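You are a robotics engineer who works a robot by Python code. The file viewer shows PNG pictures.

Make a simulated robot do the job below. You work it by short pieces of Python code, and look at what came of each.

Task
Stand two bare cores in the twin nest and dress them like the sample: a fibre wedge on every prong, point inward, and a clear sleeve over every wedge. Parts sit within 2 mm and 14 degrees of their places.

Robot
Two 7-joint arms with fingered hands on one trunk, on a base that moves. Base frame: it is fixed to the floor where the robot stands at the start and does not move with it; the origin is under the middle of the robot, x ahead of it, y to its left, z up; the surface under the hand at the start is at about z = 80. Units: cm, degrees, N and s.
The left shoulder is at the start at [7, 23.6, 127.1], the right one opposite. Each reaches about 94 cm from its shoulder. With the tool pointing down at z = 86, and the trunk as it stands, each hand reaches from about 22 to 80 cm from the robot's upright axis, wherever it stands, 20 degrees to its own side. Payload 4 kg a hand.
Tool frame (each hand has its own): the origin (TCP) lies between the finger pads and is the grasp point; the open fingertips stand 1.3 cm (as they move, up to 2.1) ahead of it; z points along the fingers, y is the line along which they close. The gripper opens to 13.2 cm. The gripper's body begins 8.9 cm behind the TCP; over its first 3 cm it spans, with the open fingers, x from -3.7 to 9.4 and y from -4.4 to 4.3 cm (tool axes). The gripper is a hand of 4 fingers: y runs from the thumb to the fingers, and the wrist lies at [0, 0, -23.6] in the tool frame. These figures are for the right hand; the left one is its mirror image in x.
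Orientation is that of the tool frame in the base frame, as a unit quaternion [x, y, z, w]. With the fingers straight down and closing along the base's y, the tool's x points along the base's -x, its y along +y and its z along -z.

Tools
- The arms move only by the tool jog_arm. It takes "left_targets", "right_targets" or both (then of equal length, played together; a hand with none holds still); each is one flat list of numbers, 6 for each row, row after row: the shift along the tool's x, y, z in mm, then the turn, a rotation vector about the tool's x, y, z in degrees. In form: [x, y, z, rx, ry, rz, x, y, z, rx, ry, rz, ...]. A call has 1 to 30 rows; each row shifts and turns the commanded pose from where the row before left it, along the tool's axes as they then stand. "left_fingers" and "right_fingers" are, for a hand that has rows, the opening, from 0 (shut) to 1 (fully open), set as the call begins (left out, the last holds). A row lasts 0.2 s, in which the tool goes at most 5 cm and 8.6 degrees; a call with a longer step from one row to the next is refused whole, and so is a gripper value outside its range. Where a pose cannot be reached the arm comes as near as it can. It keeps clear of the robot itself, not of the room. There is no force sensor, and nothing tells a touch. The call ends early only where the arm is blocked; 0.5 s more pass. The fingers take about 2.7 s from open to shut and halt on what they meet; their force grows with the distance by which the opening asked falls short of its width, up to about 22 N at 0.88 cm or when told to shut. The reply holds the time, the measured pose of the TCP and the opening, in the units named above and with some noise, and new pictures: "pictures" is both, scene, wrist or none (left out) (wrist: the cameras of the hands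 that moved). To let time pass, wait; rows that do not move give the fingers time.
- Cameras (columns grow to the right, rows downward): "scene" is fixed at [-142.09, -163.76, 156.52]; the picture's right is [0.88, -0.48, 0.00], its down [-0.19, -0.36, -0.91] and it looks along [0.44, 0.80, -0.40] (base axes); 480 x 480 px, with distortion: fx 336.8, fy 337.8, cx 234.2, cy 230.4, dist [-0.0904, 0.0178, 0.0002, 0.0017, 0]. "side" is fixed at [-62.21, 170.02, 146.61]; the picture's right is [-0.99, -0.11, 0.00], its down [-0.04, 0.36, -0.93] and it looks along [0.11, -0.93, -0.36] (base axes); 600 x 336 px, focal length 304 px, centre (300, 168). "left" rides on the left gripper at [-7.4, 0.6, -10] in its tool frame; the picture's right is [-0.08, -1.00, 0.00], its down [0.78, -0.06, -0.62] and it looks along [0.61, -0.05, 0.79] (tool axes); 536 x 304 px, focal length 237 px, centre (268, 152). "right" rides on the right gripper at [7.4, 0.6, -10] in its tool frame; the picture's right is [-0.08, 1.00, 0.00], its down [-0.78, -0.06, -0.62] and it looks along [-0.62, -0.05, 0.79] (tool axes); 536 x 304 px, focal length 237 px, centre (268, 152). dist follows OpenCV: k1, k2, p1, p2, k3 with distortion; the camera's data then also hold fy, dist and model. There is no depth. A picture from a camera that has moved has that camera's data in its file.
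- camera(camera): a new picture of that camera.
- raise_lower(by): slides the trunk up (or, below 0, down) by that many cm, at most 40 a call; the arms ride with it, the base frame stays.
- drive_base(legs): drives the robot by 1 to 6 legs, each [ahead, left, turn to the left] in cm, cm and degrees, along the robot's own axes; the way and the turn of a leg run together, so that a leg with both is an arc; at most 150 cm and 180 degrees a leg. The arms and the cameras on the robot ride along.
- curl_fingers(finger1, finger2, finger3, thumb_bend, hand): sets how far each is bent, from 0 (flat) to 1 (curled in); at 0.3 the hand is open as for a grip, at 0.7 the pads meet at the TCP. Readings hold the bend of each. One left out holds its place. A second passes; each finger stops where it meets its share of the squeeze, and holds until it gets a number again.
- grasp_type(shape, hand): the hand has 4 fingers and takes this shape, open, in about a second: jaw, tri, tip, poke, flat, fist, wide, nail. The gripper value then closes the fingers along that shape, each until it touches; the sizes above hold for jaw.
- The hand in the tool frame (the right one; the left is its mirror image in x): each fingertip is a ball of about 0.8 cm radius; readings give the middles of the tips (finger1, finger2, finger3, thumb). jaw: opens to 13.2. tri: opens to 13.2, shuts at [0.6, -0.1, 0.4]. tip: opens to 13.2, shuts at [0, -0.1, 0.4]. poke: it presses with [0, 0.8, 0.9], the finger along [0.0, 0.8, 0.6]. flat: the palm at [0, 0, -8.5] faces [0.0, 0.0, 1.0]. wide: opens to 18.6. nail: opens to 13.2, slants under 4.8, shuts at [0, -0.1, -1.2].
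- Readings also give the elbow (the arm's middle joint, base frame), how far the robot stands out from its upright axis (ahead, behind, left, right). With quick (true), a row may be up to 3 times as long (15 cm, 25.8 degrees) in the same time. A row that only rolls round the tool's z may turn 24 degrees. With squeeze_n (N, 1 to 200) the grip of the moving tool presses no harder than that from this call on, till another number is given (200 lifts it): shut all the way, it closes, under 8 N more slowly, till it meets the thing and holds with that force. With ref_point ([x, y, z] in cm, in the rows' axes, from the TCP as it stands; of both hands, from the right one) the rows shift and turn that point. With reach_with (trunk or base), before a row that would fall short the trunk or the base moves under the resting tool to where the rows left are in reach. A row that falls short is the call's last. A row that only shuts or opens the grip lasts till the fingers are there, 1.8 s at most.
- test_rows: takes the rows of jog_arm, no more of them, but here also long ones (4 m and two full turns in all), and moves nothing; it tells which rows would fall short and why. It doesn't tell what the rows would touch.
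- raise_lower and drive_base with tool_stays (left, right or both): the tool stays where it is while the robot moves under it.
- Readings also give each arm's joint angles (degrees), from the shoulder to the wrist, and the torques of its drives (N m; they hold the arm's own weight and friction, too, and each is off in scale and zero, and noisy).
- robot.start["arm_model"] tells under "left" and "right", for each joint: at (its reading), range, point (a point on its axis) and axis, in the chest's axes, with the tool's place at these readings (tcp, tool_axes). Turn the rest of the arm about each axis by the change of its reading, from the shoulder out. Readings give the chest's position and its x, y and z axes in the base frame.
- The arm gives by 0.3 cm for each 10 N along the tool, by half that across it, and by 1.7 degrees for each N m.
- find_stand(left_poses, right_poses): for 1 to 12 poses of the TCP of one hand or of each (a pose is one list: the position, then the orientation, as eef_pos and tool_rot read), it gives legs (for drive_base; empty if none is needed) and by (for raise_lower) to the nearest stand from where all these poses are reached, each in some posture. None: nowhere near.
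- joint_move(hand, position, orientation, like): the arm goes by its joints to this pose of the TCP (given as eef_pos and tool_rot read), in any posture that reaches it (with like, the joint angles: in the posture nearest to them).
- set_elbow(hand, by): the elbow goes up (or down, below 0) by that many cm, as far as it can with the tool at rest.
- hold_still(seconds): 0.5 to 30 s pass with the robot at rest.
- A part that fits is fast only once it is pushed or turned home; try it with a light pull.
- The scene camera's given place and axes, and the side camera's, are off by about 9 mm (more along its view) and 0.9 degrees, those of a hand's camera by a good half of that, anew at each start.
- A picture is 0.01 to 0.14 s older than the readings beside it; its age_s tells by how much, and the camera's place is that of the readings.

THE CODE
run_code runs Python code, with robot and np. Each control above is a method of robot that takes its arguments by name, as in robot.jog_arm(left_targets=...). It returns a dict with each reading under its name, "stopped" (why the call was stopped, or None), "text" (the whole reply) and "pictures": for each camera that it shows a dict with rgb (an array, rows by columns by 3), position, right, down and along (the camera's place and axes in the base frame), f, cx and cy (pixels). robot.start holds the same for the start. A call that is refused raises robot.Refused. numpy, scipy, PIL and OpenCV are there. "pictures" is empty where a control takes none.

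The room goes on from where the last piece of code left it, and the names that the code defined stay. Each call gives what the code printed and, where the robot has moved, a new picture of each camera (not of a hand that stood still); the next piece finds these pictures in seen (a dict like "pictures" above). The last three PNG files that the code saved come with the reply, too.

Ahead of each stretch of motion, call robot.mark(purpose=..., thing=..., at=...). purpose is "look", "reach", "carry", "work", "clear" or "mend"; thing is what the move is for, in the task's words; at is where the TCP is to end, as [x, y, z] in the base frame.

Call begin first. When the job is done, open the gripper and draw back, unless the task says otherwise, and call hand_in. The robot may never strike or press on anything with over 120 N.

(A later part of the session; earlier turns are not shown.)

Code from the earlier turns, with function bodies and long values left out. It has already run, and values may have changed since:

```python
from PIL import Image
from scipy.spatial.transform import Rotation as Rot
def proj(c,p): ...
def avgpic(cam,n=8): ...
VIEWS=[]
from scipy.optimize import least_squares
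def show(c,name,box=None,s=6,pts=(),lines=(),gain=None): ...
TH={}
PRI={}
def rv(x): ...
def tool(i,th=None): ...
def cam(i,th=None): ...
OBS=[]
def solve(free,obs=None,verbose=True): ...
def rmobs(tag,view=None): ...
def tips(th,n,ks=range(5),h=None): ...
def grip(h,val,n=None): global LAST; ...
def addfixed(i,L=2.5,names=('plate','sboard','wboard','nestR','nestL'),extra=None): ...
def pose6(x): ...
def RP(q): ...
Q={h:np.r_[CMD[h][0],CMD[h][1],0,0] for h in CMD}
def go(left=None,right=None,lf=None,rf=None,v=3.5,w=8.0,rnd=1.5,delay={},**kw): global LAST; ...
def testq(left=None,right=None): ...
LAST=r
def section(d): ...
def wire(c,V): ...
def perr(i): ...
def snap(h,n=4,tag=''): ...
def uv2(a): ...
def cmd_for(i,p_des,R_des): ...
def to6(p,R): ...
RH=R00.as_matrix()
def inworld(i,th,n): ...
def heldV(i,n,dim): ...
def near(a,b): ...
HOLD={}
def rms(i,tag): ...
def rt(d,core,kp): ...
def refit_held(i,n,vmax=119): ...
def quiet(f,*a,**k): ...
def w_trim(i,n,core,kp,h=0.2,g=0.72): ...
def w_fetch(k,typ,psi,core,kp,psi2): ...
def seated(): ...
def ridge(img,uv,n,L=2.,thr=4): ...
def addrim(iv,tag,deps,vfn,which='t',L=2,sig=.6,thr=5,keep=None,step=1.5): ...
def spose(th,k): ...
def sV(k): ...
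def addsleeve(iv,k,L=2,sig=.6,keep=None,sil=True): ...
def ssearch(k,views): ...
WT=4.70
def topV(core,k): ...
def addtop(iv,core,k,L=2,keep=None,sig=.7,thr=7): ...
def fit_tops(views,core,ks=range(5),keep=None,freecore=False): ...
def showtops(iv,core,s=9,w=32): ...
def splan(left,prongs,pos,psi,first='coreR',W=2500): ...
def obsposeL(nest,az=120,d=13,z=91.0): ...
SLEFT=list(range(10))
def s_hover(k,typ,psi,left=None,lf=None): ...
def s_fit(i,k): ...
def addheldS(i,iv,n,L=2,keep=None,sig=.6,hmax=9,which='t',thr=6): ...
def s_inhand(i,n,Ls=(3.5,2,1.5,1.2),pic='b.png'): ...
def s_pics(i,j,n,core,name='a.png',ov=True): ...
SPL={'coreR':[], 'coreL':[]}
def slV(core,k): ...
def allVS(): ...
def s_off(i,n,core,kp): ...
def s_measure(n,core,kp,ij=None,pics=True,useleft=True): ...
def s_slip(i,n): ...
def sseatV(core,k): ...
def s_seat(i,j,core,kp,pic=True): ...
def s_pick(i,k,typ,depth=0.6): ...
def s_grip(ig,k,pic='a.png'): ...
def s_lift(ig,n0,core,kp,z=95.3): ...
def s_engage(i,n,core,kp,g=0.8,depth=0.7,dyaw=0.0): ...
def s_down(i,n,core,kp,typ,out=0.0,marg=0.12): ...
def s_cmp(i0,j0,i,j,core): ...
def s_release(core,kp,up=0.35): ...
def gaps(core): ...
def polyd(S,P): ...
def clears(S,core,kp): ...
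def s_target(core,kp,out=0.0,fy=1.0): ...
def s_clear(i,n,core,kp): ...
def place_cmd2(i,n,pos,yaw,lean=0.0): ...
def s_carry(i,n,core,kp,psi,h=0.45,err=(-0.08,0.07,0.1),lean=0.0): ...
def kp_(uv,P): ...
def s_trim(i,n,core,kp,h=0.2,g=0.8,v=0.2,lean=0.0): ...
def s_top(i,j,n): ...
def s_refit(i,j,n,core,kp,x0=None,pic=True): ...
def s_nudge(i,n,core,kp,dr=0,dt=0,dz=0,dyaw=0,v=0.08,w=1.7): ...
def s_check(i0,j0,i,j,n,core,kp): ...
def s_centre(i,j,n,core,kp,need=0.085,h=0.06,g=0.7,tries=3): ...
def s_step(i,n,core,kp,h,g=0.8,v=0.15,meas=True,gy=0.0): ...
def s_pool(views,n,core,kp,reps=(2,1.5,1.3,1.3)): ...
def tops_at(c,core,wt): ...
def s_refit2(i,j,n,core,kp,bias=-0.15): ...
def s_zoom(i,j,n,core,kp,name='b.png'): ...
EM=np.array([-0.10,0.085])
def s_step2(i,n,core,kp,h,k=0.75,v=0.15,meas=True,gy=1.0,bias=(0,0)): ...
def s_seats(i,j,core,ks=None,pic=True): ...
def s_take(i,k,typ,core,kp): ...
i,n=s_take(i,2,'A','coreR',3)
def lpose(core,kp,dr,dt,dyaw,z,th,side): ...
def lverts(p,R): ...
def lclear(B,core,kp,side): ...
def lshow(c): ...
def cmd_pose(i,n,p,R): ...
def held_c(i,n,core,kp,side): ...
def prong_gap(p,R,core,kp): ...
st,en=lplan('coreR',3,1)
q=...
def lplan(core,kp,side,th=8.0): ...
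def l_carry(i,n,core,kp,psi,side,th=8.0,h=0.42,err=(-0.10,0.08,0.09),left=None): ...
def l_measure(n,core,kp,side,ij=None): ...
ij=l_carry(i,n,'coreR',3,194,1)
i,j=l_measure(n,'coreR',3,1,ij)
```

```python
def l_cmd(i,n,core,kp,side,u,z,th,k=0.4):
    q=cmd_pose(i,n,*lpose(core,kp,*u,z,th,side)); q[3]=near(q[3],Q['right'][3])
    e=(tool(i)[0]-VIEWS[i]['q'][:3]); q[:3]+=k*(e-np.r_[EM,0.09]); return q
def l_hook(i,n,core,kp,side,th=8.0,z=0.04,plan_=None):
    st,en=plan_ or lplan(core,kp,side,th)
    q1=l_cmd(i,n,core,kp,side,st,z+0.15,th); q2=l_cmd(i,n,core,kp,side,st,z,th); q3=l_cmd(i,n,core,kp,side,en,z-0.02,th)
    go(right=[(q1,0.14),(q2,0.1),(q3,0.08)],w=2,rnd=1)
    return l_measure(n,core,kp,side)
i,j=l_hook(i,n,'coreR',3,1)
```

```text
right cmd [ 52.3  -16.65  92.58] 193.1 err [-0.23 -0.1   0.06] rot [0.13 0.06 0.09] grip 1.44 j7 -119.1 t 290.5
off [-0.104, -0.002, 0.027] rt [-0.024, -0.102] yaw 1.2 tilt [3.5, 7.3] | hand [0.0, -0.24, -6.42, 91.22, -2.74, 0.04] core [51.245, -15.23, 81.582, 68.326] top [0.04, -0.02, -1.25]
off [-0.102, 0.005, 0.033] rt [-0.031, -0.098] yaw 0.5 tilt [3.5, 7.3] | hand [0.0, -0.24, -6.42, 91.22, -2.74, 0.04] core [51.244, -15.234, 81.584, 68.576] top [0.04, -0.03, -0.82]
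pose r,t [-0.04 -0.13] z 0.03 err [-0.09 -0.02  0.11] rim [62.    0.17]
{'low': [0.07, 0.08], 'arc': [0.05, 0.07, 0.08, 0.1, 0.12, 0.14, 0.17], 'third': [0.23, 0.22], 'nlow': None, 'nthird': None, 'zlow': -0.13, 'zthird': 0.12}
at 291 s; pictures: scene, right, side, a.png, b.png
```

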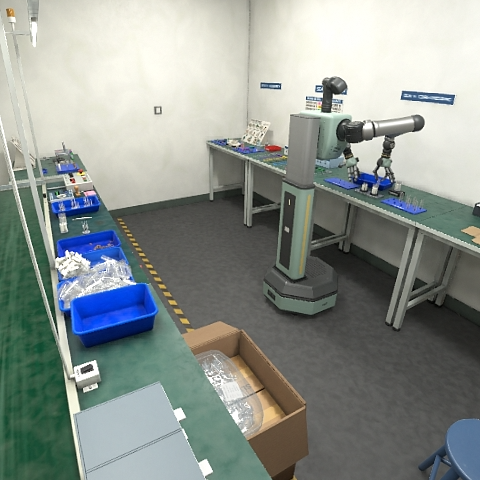

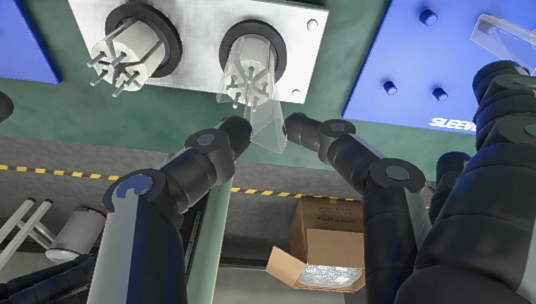

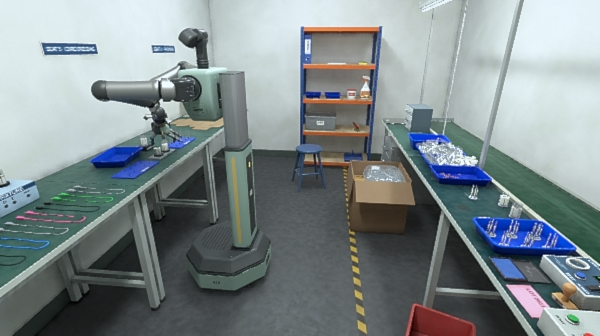

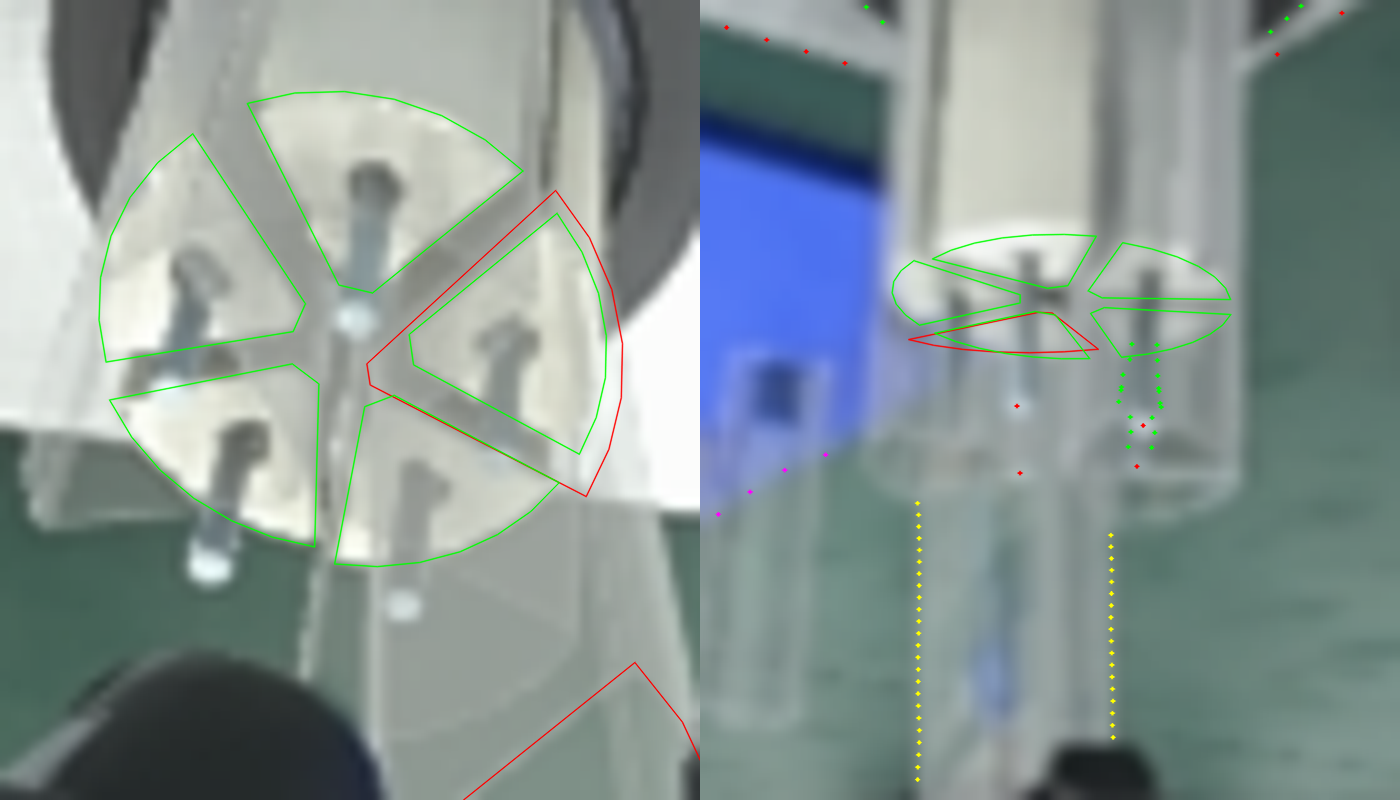

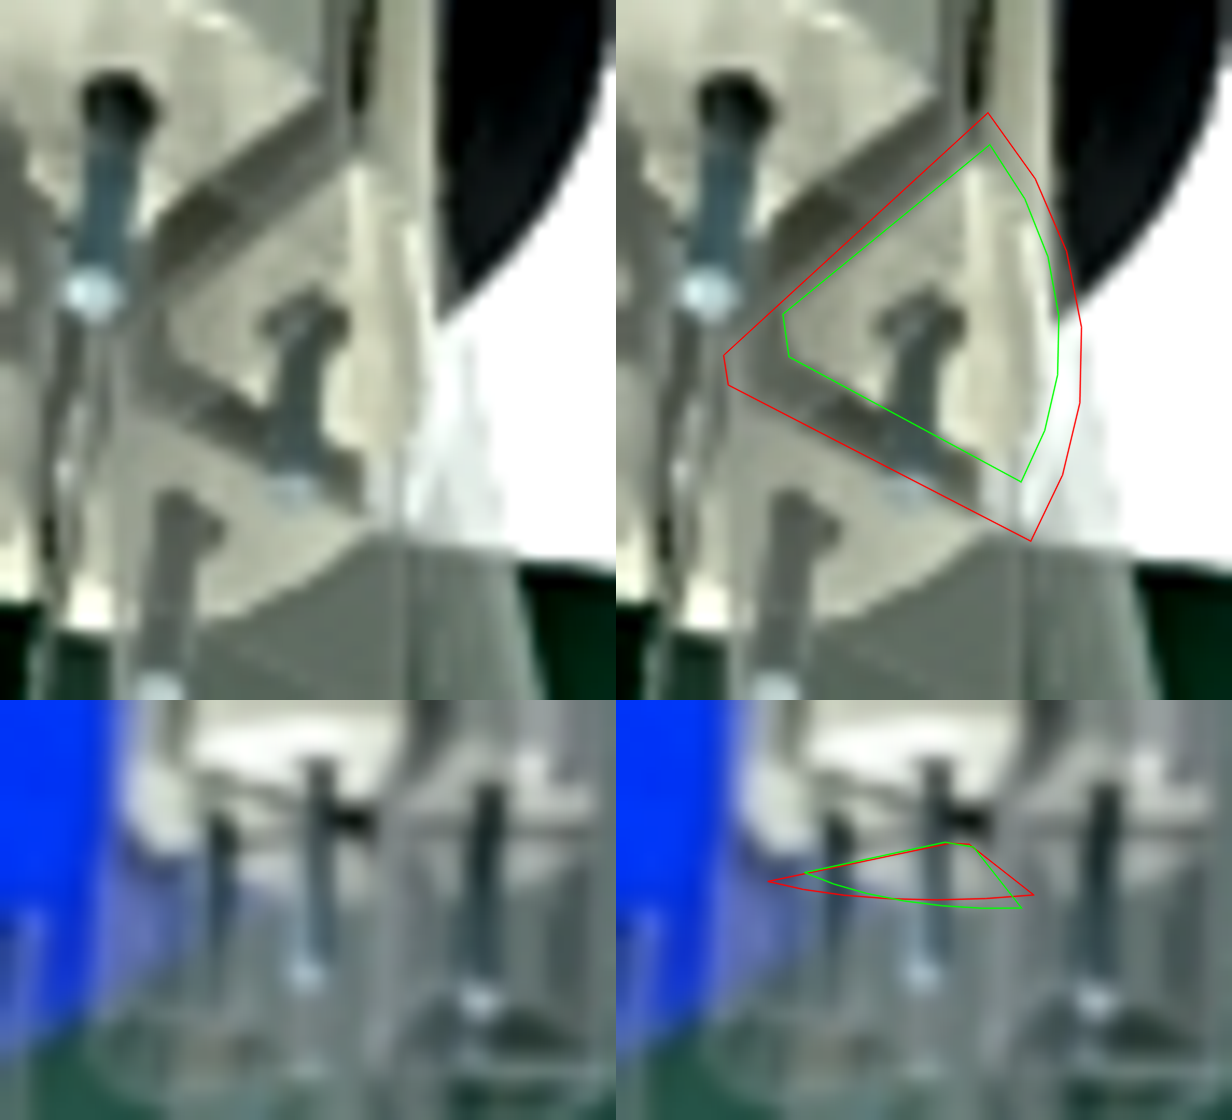

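```python
def l_engage(i,n,core,kp,side,th=8.0):
    p,R=inworld(i,TH,n); d=p-tips(TH,core,[kp],h=WT)[0]; u=rt(d,core,kp); dy=(to6(p,R)[3]-TH[core][3]-72*kp+180)%360-180
    q1=Q['right'].copy(); q1[2]-=d[2]+0.3
    q2=l_cmd(i,n,core,kp,side,(u[0]*.6,u[1]*.6,dy*.6),-0.6,th*.5); q3=l_cmd(i,n,core,kp,side,(0,0,0),-1.0,0)
    go(right=[(q1,0.13),(q2,0.3),(q3,0.35)],w=2.2,rnd=1)
    i2,j2=snap('right'),snap('left'); sl=s_slip(i2,n); s_cmp(i,i+1,i2,j2,core)
    return i2,j2,sl
i,j,sl=l_engage(i,n,'coreR',3,1)
```

```text
right cmd [ 51.62 -16.31  91.61] 193.3 err [-0.18  0.08  0.08] rot [ 0.05  0.15 -0.06] grip 1.45 j7 -110.8 t 292.7
rim moved px [-1.29  0.28] yaw 5.2 (43, 0.5611386508993136)
at 293 s; pictures: scene, right, side, c.png
```

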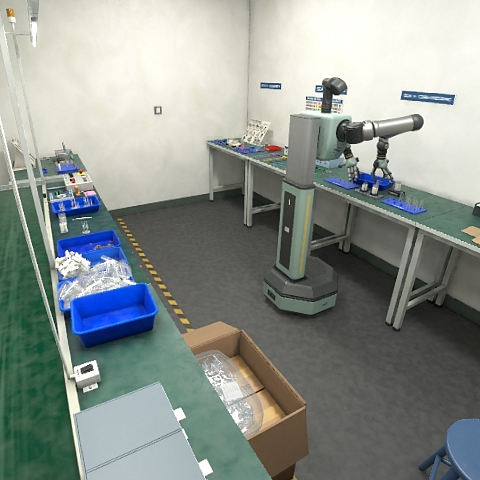

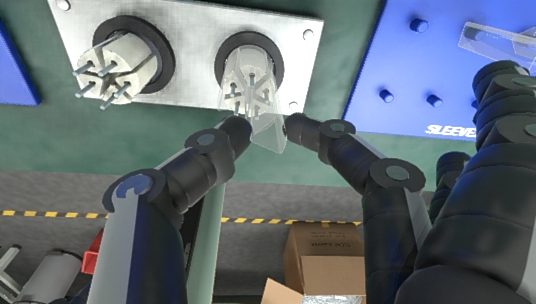

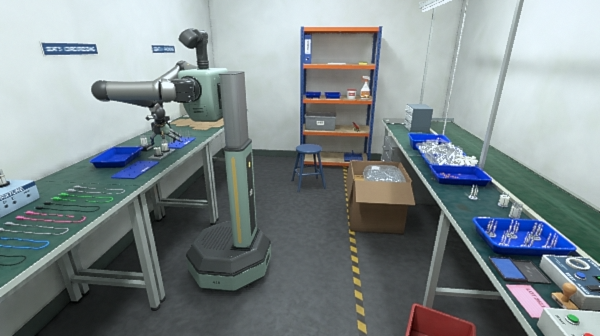

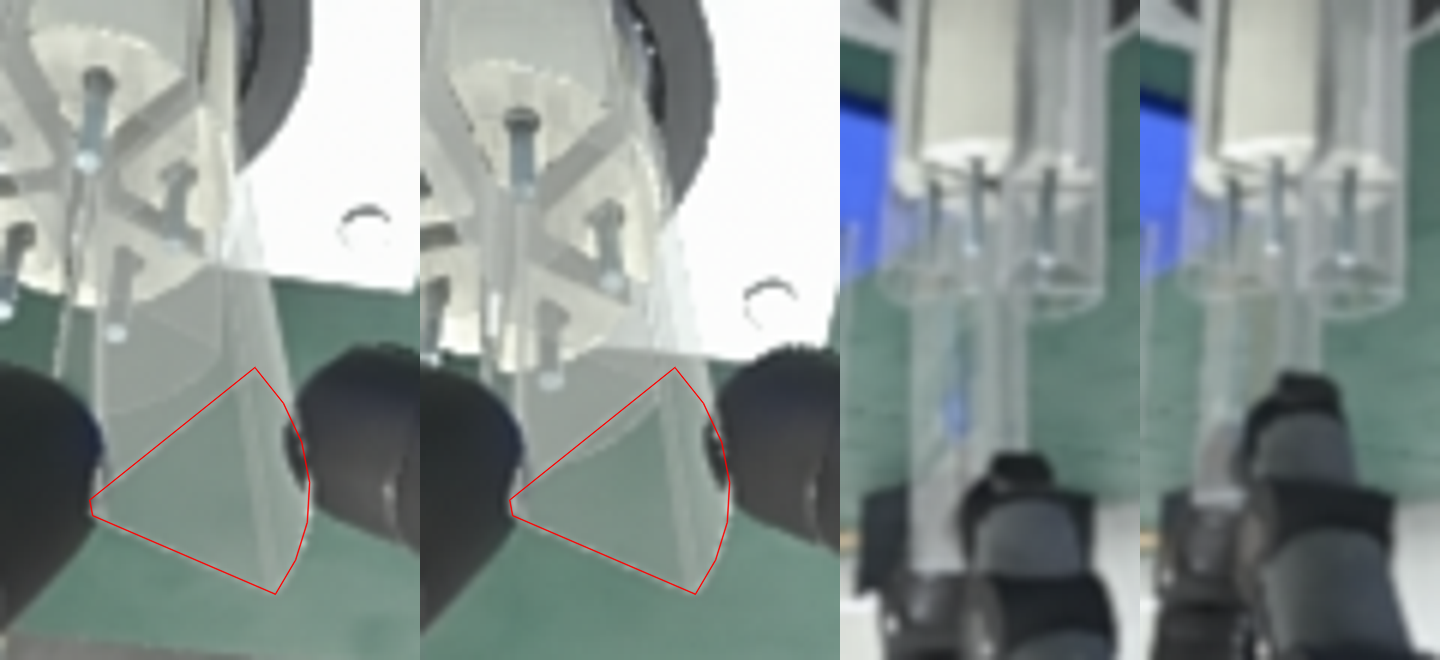

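```python
def s_slip(i,n):
    addrim(i,'tmpr',[n],heldV(i,n,'sdim'),'t',2.5,.6,thr=6); o=[o for o in OBS if o['tag']=='tmpr']
    r=np.abs(o[0]['fn'](TH,cam(i))) if o else np.array([9.]); rmobs('tmpr'); print('rim residual',len(r),np.round(np.percentile(r,[50,75]),2)); return float(np.percentile(r,60))
def s_down(i,n,core,kp,typ,marg=0.1):
    p,R=tool(i); tp=np.array(LAST['right_fingertips']); inner=3 if typ=='A' else 1
    low=(p+R@tp[inner])[2]-(1.03 if typ=='A' else 0.85)
    ceil=88.26 if SPL[core] else 88.0; dz=low-ceil-marg
    q=Q['right'].copy(); q[2]-=dz; print('bottom above disc',inworld(i,TH,n)[0][2]-dz-TH[core][2])
    go(right=[(q,0.55)],rnd=1)
    i=snap('right'); return i,s_slip(i,n)
print(s_slip(i,n)); i2,sl=s_down(i,n,'coreR',3,'A')
if sl<0.7:
    i,j=s_release('coreR',3); s_seat(i,j,'coreR',3,pic=False); s_seats(i,j,'coreR')
```

```text
rim residual 59 [0.12 0.24]
0.18176360991619062
bottom above disc 1.8579157799294848
right cmd [ 51.62 -16.31  89.79] 193.3 err [-0.04  0.02 -0.01] rot [0.04 0.27 0.05] grip 1.47 j7 -111.7 t 294.0
rim residual 66 [0.33 0.73]
right cmd [ 51.62 -16.31  90.14] 193.3 err [-0.16  0.03 -0.04] rot [ 0.05  0.15 -0.06] grip 2.85 j7 -111.4 t 296.0
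core [51.225, -15.236, 81.583, 67.733] seat [-0.03, 0.01, 0.08, 1.35, -0.2, -0.04] +- [0.07, 0.07, 0.02, 0.87, 0.64, 0.6] top z 88.23 (43, 0.5948312204400423) (24, 0.294434054307381)
[[0.07, -0.03, 1.07], [0.1, -0.03, 8.85], [0.07, -0.0, -1.16], [0.06, -0.01, 0.31], [0.11, 0.02, 1.71]]
ucoreR4 [-0.01, -0.01, 0.08, -1.13, -0.11, 0.23] top z 88.23 [48.    0.48] [19.    0.46]
ucoreR2 [0.02, -0.01, 0.08, 1.66, -0.18, 0.15] top z 88.24 [41.    0.22] [26.    0.45]
ucoreR0 [-0.07, 0.02, 0.08, 0.41, 0.08, -0.0] top z 88.23 [33.    0.45] [21.    0.53]
ucoreR3 [-0.03, 0.01, 0.08, 1.36, -0.2, -0.05] top z 88.23 [43.    0.59] [24.   0.3]
at 296 s; pictures: scene, right, side, b.png, c.png
```

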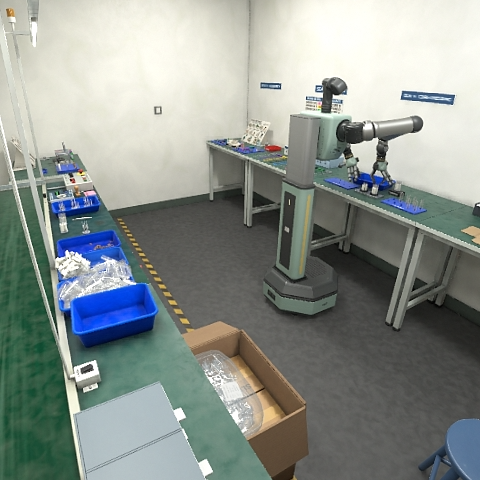

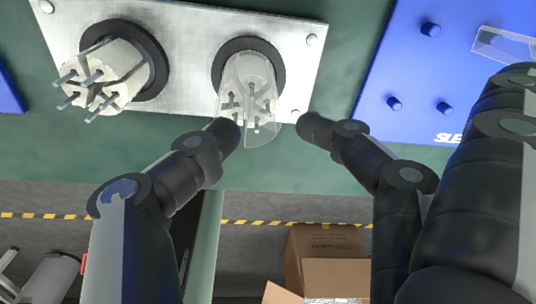

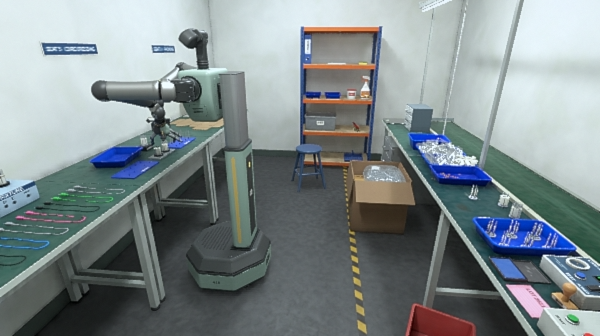

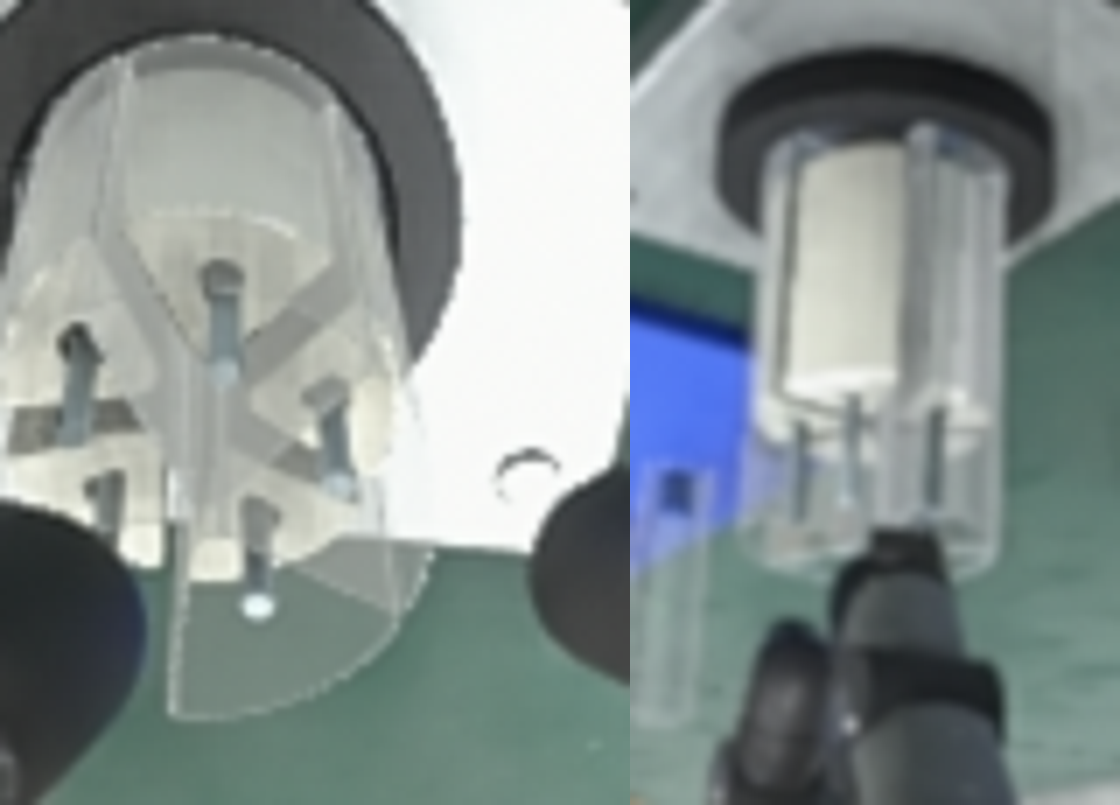

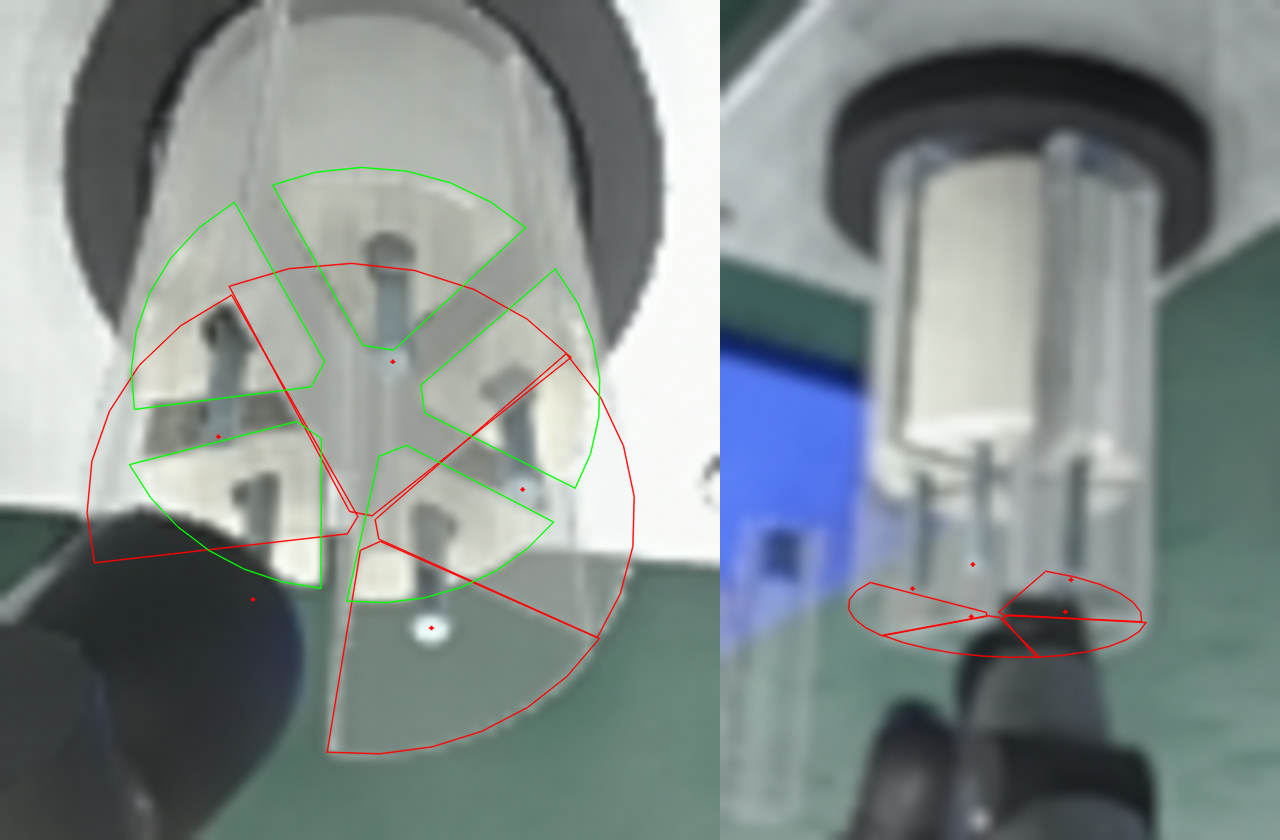

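```python
i=s_hover(3,'B',171)
```

```text
right cmd [ 50.71 -43.38  89.4 ] 171.2 err [ 0.02  0.04 -0.02] rot [-0.11  0.28  0.22] grip 2.84 j7 -132.8 t 299.3
s 3 [ 50.62 -43.32  81.73] (53, 0.31277532970422783) (106, 0.5195421015268598)
247 right cmd [ 0.07  0.04 -0.05] read [ 0.06  0.   -0.03] campl [ 0.15 -0.1  -0.01] rot [0.01 0.36 0.21]
at 299 s; pictures: scene, right, side, a.png
```

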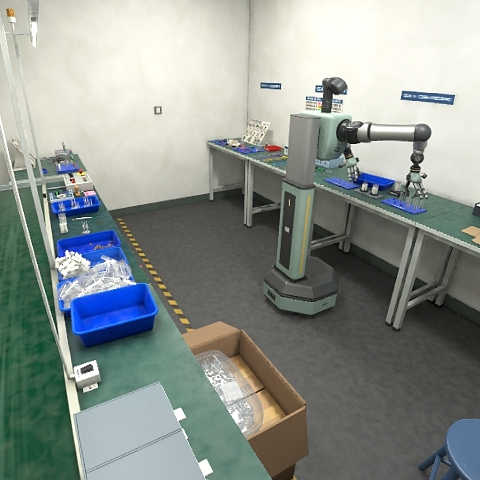

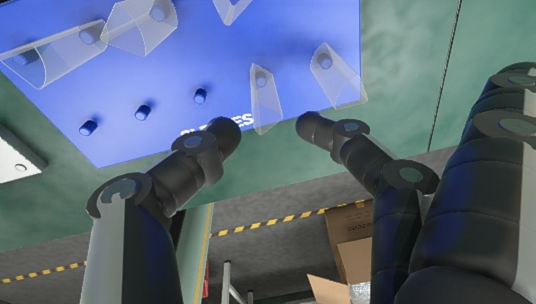

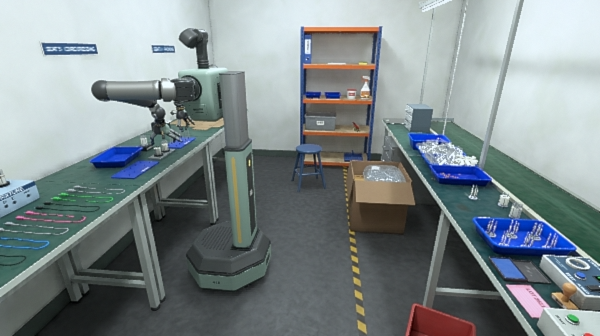

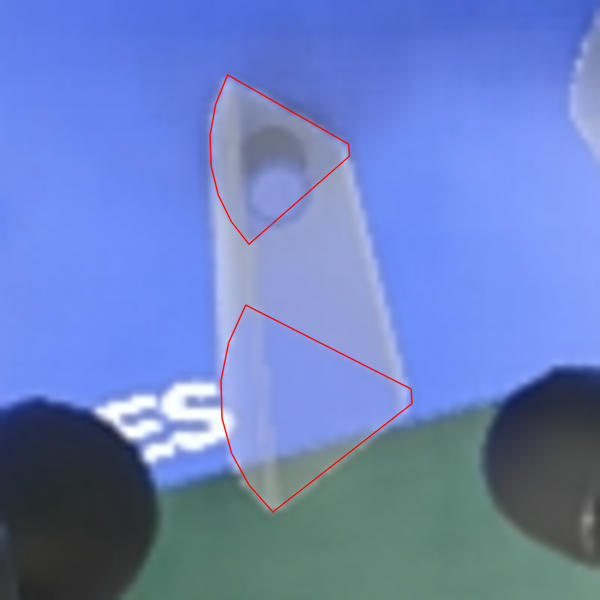

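```python
def s_pick(i,k,typ,depth=0.6):
    x=TH['s%d'%k]; F=x[2]+(180 if typ=='B' else 0); xy=x[:2]-0.09*uv2(x[2])+0.04*uv2(F)
    q=cmd_for(i,[*xy,TH['sboard'][2]+TH['sdim'][3]-depth+0.47],RP([0,0,0,F-90,-4,0])); q[3]=near(q[3],Q['right'][3])
    e=tool(i)[0]-VIEWS[i]['q'][:3]; q[:3]+=0.5*(e-[-0.05,-0.02,-0.05]); q1=q.copy(); q1[2]+=1.5
    go(right=[(q1,1.2),(q,1.2)],rnd=1)
    r=grip('right',0.0,2); SLEFT.remove(k)
    i=snap('right')
    for L in (3,2,1.5):
        addfixed(i,L=L,names=('sboard','plate'))
        for m in SLEFT:
            uv=proj(cam(i),[[*TH['s%d'%m][:2],87.3]])[0]
            if 15<uv[0]<520 and 5<uv[1]<250: addsleeve(i,m,L,sig=1.5,sil=False)
        solve(['v%d'%i],obs=[o for o in OBS if o['view']==i],verbose=False)
    perr(i); return i
i,n=s_take(i,3,'B','coreR',1)
def l_preview(i,n,core,kp,side,psi,th=8.0):
    print(TH['t%s%d'%(core,kp)],TH[core]); st,en=lplan(core,kp,side,th); print(np.round(st,3),np.round(en,3))
    for u in (st,en):
        p,R=lpose(core,kp,*u,0.04,th,side); lshow(lclear(lverts(p,R),core,kp,side)); print('prong %.2f'%prong_gap(p,R,core,kp)); q=cmd_pose(i,n,p,R); q[3]=near(q[3],psi)
    q0=q.copy(); q0[2]+=2.7; print(q,testq(right=[q0,q]))
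l_preview(i,n,'coreR',1,-1,230)
```

```text
right cmd [ 50.59 -43.46  87.21] 171.5 err [-0.03  0.12  0.02] rot [-0.13  0.3  -0.12] grip 2.84 j7 -132.9 t 300.2
right cmd [ 50.59 -43.46  87.21] 171.5 err [-0.03  0.13  0.01] rot [-0.13  0.3  -0.12] grip 1.4 j7 -132.9 t 301.5
[-0.03, 1.37, 0.46] [0.0, -1.81, 0.41] None
248 right cmd [-0.01  0.01  0.03] read [ 0.02 -0.12  0.02] campl [ 0.18 -0.14 -0.03] rot [-0.1   0.31 -0.23]
expected [-0.015, -0.599, -6.499, -89.564, -4.101, -0.063]
in hand h32_ [0.026, -0.462, -6.443, -90.076, -2.746, 0.233] +- [0.016, 0.008, 0.031, 0.442, 0.094, 0.162] (61, 0.328017445699362) (123, 0.341709449013733)
right cmd [ 50.59 -43.46  95.3 ] 171.5 err [ 0.03  0.09 -0.09] rot [-0.04 -0.05 -0.11] grip 1.34 j7 -132.2 t 303.2
in hand h33_ [0.013, -0.459, -6.421, -90.29, -2.879, 0.156] +- [0.016, 0.009, 0.027, 0.438, 0.097, 0.155] (61, 0.2666695442691147) (123, 0.41457235056728325)
in hand h33_ [0.024, -0.46, -6.452, -90.331, -2.861, 0.254] +- [0.013, 0.009, 0.004, 0.447, 0.097, 0.13] (60, 0.29578186630775644) (123, 0.4065873324219261)
[ 0.1  -0.03  8.85] [ 51.22 -15.24  81.58  67.73]
[ 0.17 -0.12  2.65] [-0.1   0.06  1.33]
{'low': [0.1, 0.24], 'arc': [0.21, 0.22, 0.23, 0.24, 0.24, 0.25, 0.27], 'third': [0.05, -0.1], 'nlow': None, 'nthird': None, 'zlow': -0.13, 'zthird': 0.13}
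prong 0.04
{'low': [0.09, 0.27], 'arc': [-0.12, -0.09, -0.05, -0.0, 0.04, 0.09, 0.15], 'third': [0.37, 0.18], 'nlow': None, 'nthird': None, 'zlow': -0.13, 'zthird': 0.13}
prong 0.34
[ 50.55 -13.85  92.83 231.69  -7.81  -6.52] every row is in reach
at 303 s; pictures: scene, right, side, b.png
```

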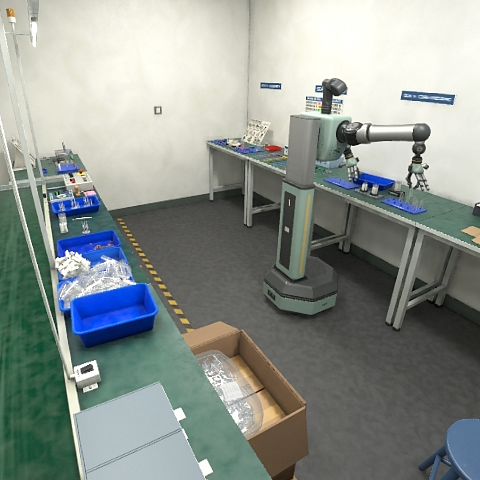

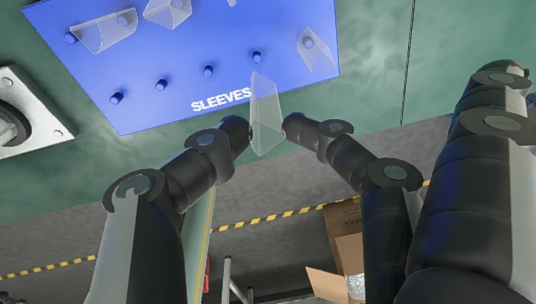

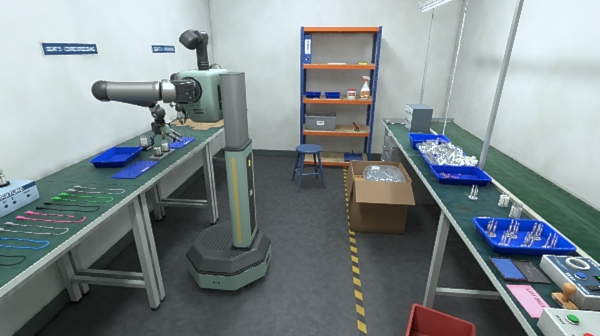

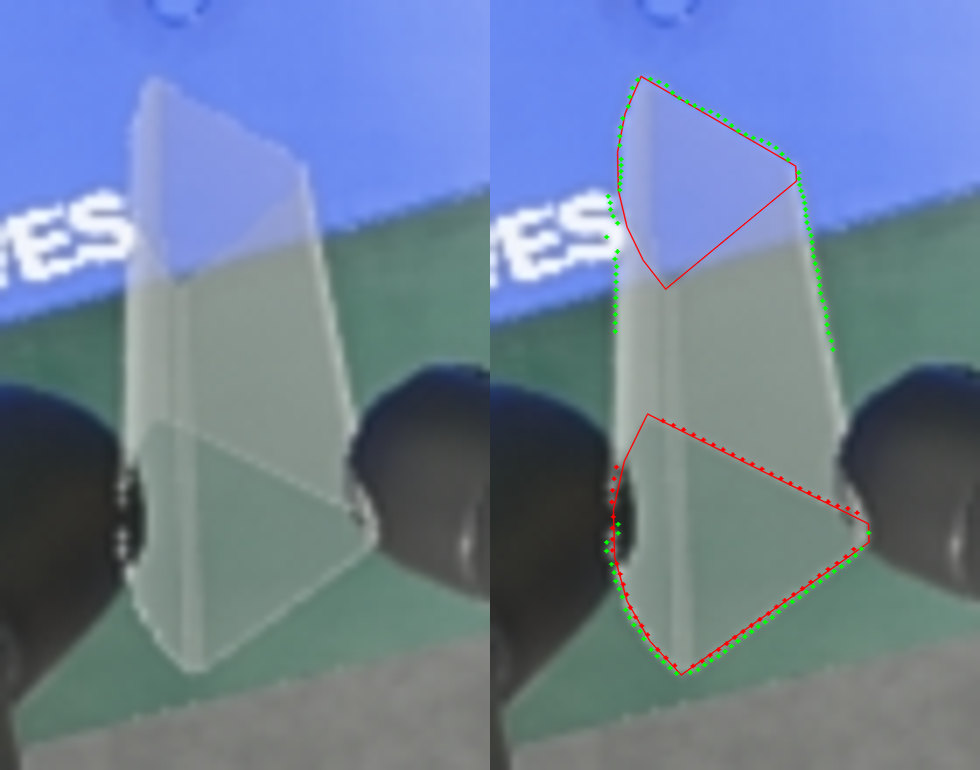

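```python
ij=l_carry(i,n,'coreR',1,230,-1,err=(-0.07,0.07,0.09)); i,j=l_measure(n,'coreR',1,-1,ij); print(np.round(lplan('coreR',1,-1),2))
```

```text
right cmd [ 50.51 -13.5   93.02] 233.0 err [-0.31  0.11 -0.11] rot [ 0.1   0.17 -0.22] grip 1.33 j7 -139.6 t 307.5
off [-0.214, 0.239, 0.311] rt [0.318, -0.045] yaw -4.6 tilt [-8.0, 0.2] | hand [0.03, -0.45, -6.45, -89.7, -2.77, 0.17] core [51.228, -15.226, 81.583, 67.825] top [0.09, -0.02, 7.89]
off [-0.213, 0.243, 0.315] rt [0.319, -0.049] yaw -4.5 tilt [-8.0, 0.2] | hand [0.03, -0.45, -6.45, -89.7, -2.77, 0.17] core [51.233, -15.222, 81.583, 68.025] top [0.09, -0.02, 7.58]
pose r,t [ 0.36 -0.07] z 0.31 err [-0.23  0.16 -0.01] rim [44.    0.42]
{'low': [-0.03, 0.08], 'arc': [0.39, 0.42, 0.44, 0.44, 0.44, 0.43, 0.44], 'third': [-0.06, -0.17], 'nlow': None, 'nthird': None, 'zlow': 0.15, 'zthird': 0.41}
[[ 0.15 -0.1   2.27]
 [-0.1   0.06  1.14]]
at 308 s; pictures: scene, right, side, a.png, b.png
```

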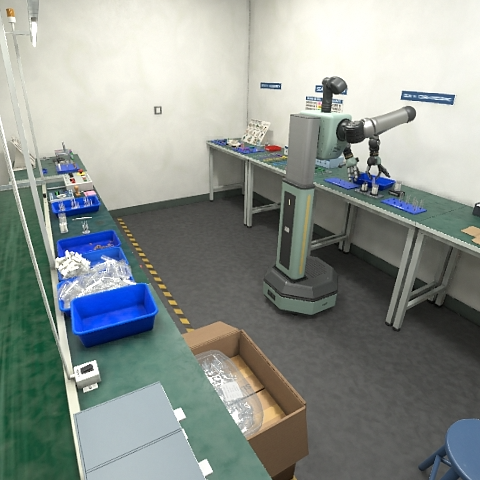

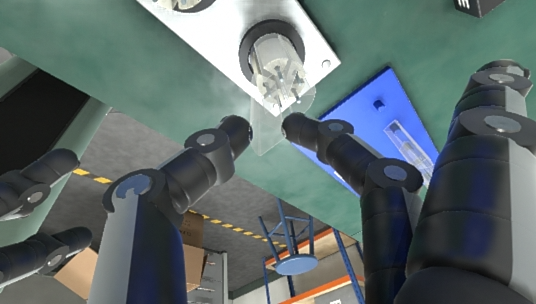

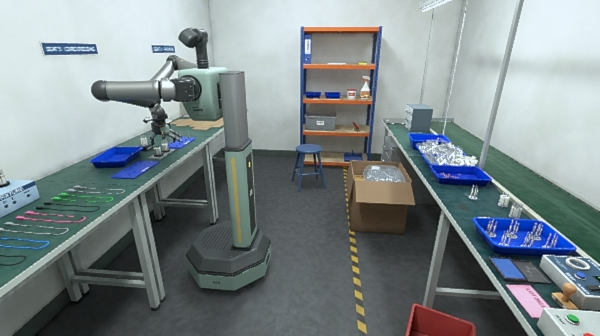

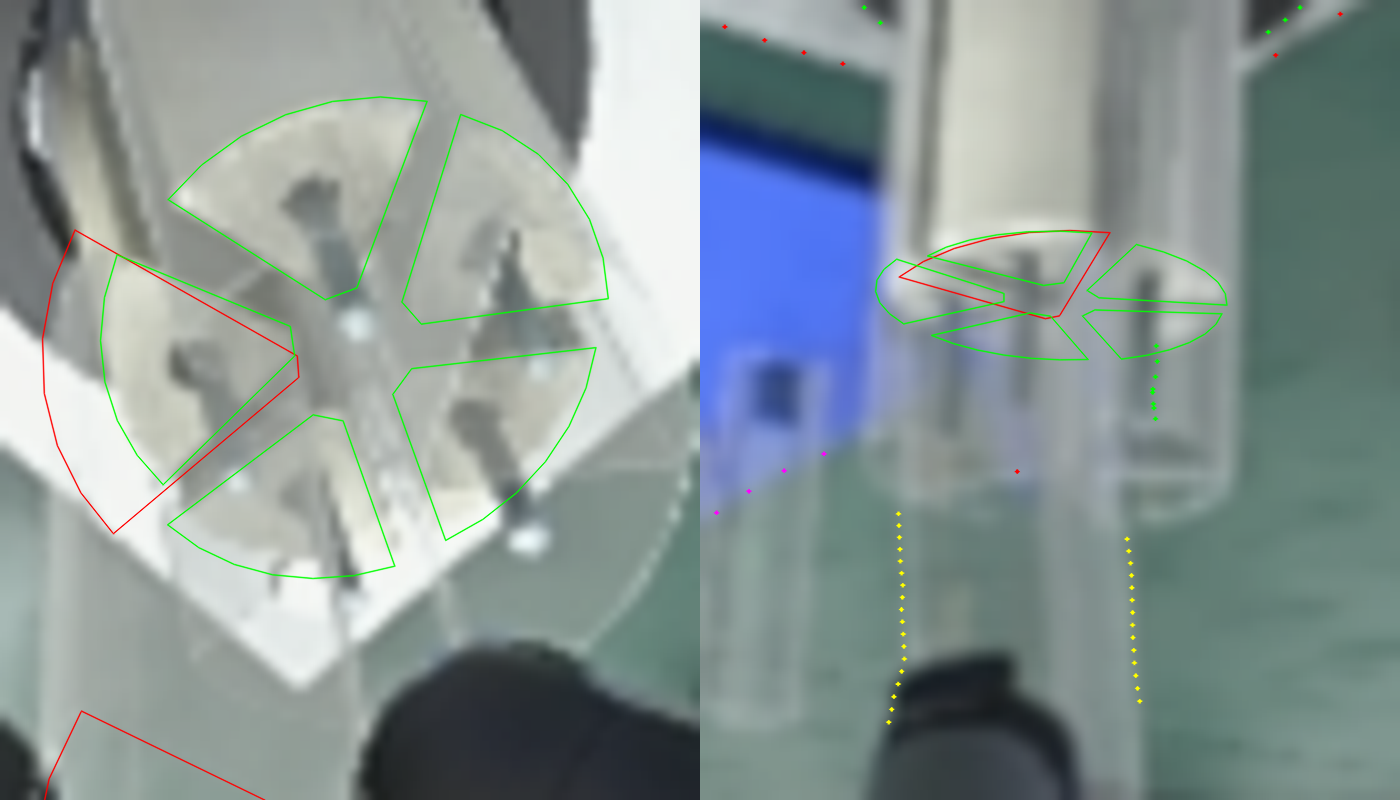

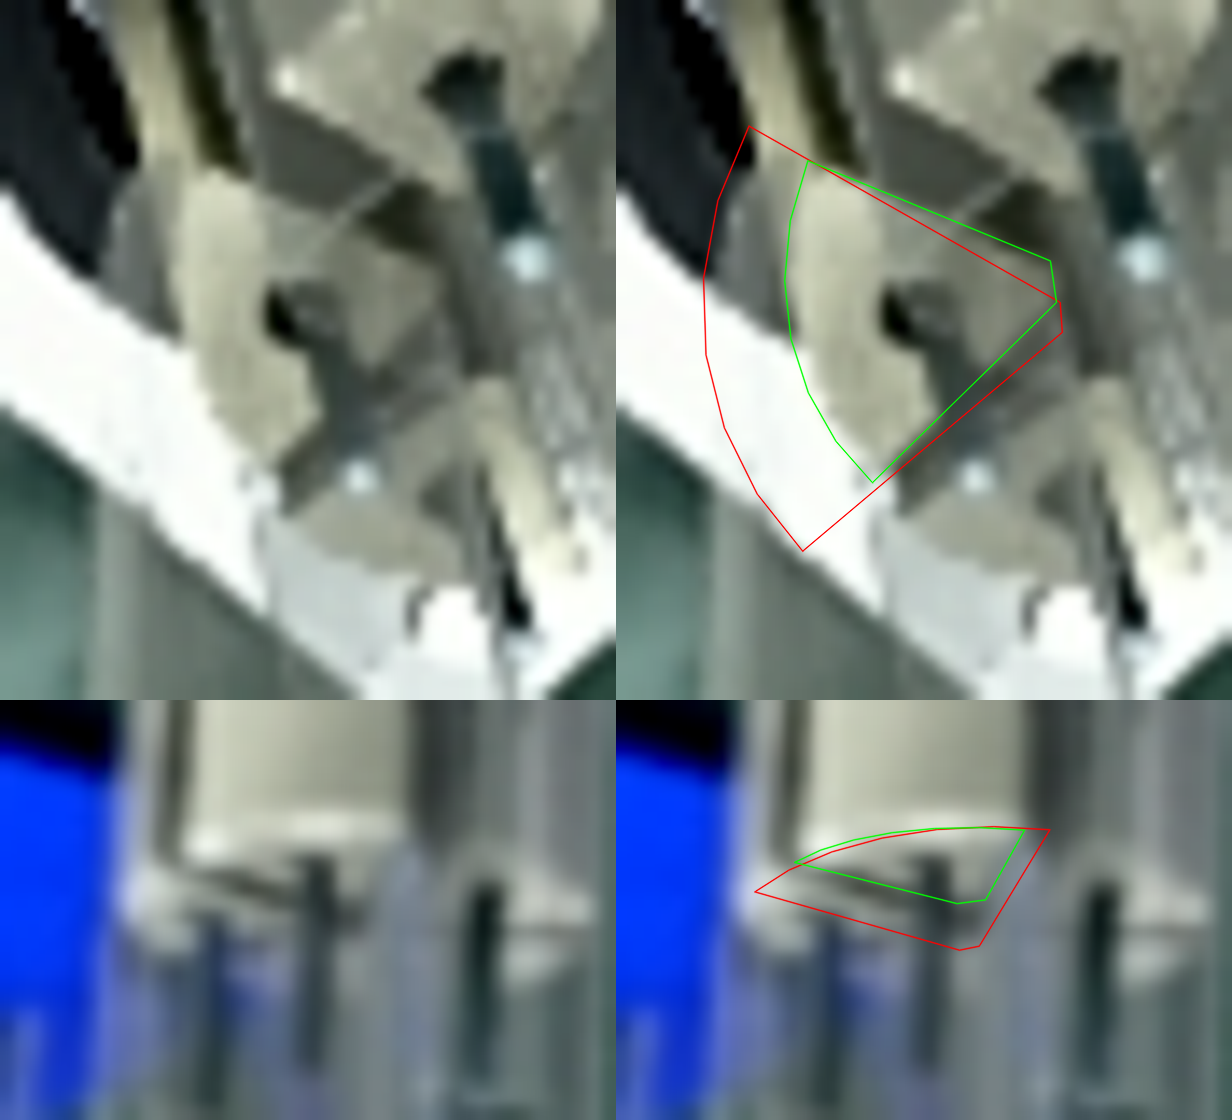

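```python
il=HOLD['view']; VIEWS[i]['rgb']=avgpic('right',12)[0]['rgb']
Image.fromarray(np.hstack([show(cam(v),None,(235,60,300,165),7,gain=g,lines=L) for v,g,L in ((il,None,[]),(i,None,[]),(i,None,[wire(cam(i),heldV(i,n,'sdim')(TH))[:2]]))])).save('a.png')
m=proj(cam(j),tips(TH,'coreR',h=WT).mean(0))[0].astype(int)
Image.fromarray(np.hstack([show(cam(j),None,(m[0]-30,m[1]-25,m[0]+30,m[1]+85),8,lines=L) for L in ([],[wire(cam(j),heldV(i,n,'sdim')(TH))])])).save('b.png')
print(LAST['right_fingertips'])
```

```text
[[2.37, 9.51, -0.58], [-0.03, 1.37, 0.46], [-2.33, 9.48, -0.74], [0.0, -1.81, 0.41]]
at 308 s; pictures: a.png, b.png
```

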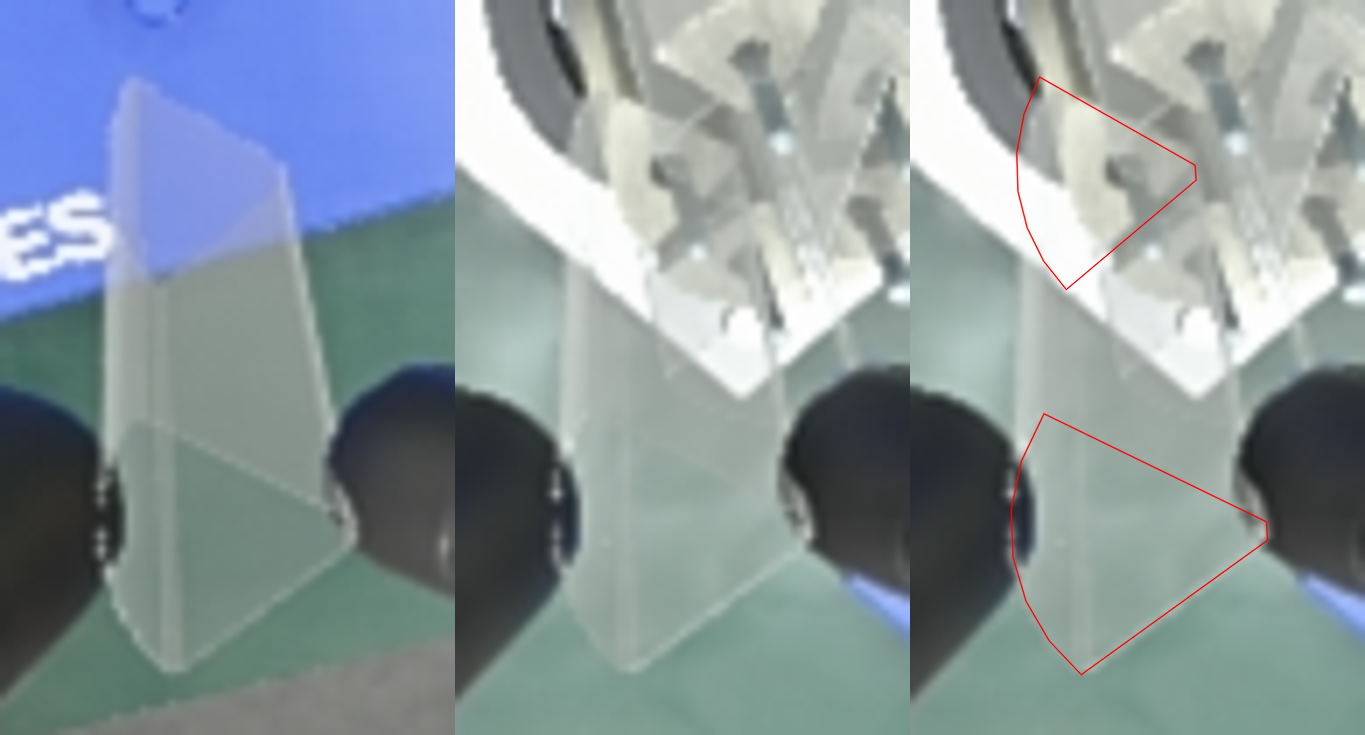

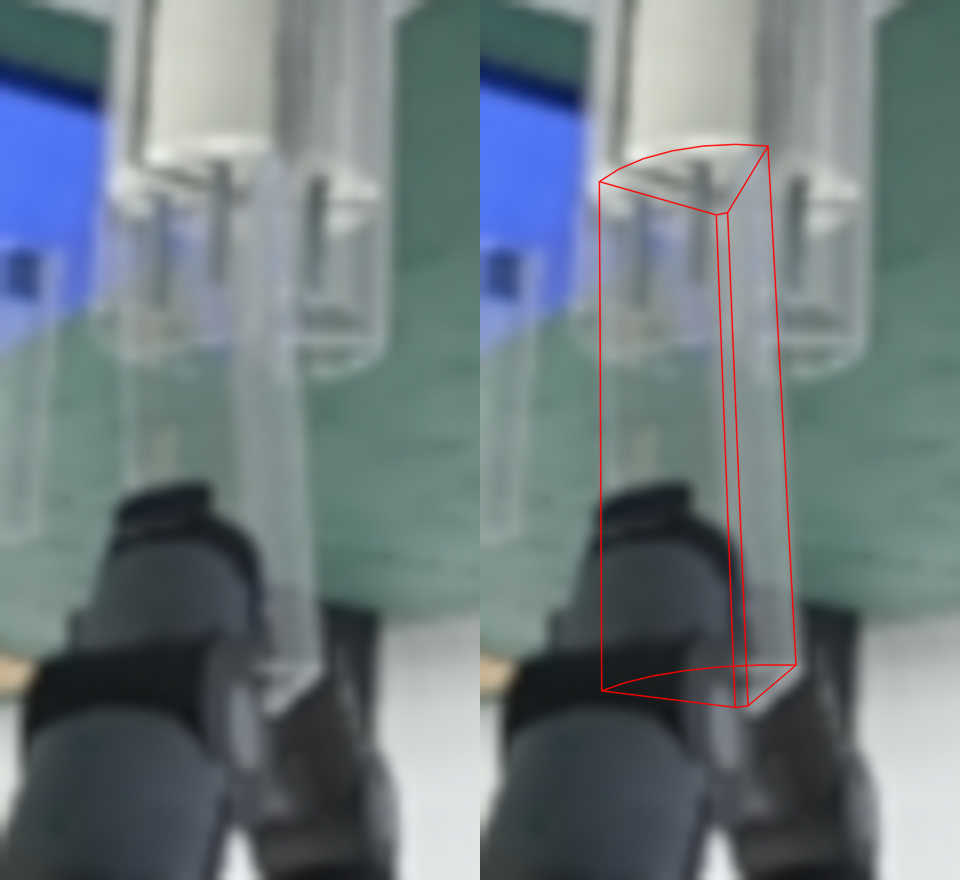

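```python
def l_hook(i,n,core,kp,side,th=8.0,z=0.04,plan_=None,k=0.3):
    st,en=plan_ or lplan(core,kp,side,th); z0=inworld(i,TH,n)[0][2]-TH[core][2]-WT
    q1=l_cmd(i,n,core,kp,side,st,max(z+0.15,min(z0-0.08,0.3)),th,k); q2=l_cmd(i,n,core,kp,side,st,z,th,k); q3=l_cmd(i,n,core,kp,side,en,z-0.02,th,k)
    go(right=[(q1,0.14),(q2,0.1),(q3,0.08)],w=2,rnd=1)
    return l_measure(n,core,kp,side)
i,j=l_hook(i,n,'coreR',1,-1,k=0.25)
```

```text
right cmd [ 50.72 -13.88  92.7 ] 231.1 err [-0.21  0.1   0.03] rot [-0.04  0.42  0.2 ] grip 1.33 j7 -138.8 t 309.7
off [0.025, -0.121, 0.116] rt [-0.097, 0.077] yaw -1.6 tilt [-8.2, 0.2] | hand [0.02, -0.45, -6.45, -89.53, -2.77, 0.15] core [51.245, -15.242, 81.585, 68.519] top [0.04, 0.01, 2.76]
off [0.028, -0.103, 0.12] rt [-0.087, 0.062] yaw -0.3 tilt [-8.2, 0.2] | hand [0.02, -0.45, -6.45, -89.53, -2.77, 0.15] core [51.239, -15.258, 81.586, 68.755] top [0.03, -0.0, 1.16]
pose r,t [-0.1   0.06] z 0.12 err [-0.18  0.12  0.11] rim [42.    0.28]
{'low': [0.14, 0.14], 'arc': [0.02, 0.03, 0.04, 0.05, 0.06, 0.08, 0.1], 'third': [0.24, 0.23], 'nlow': None, 'nthird': None, 'zlow': -0.05, 'zthird': 0.21}
at 310 s; pictures: scene, right, side, a.png, b.png
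```

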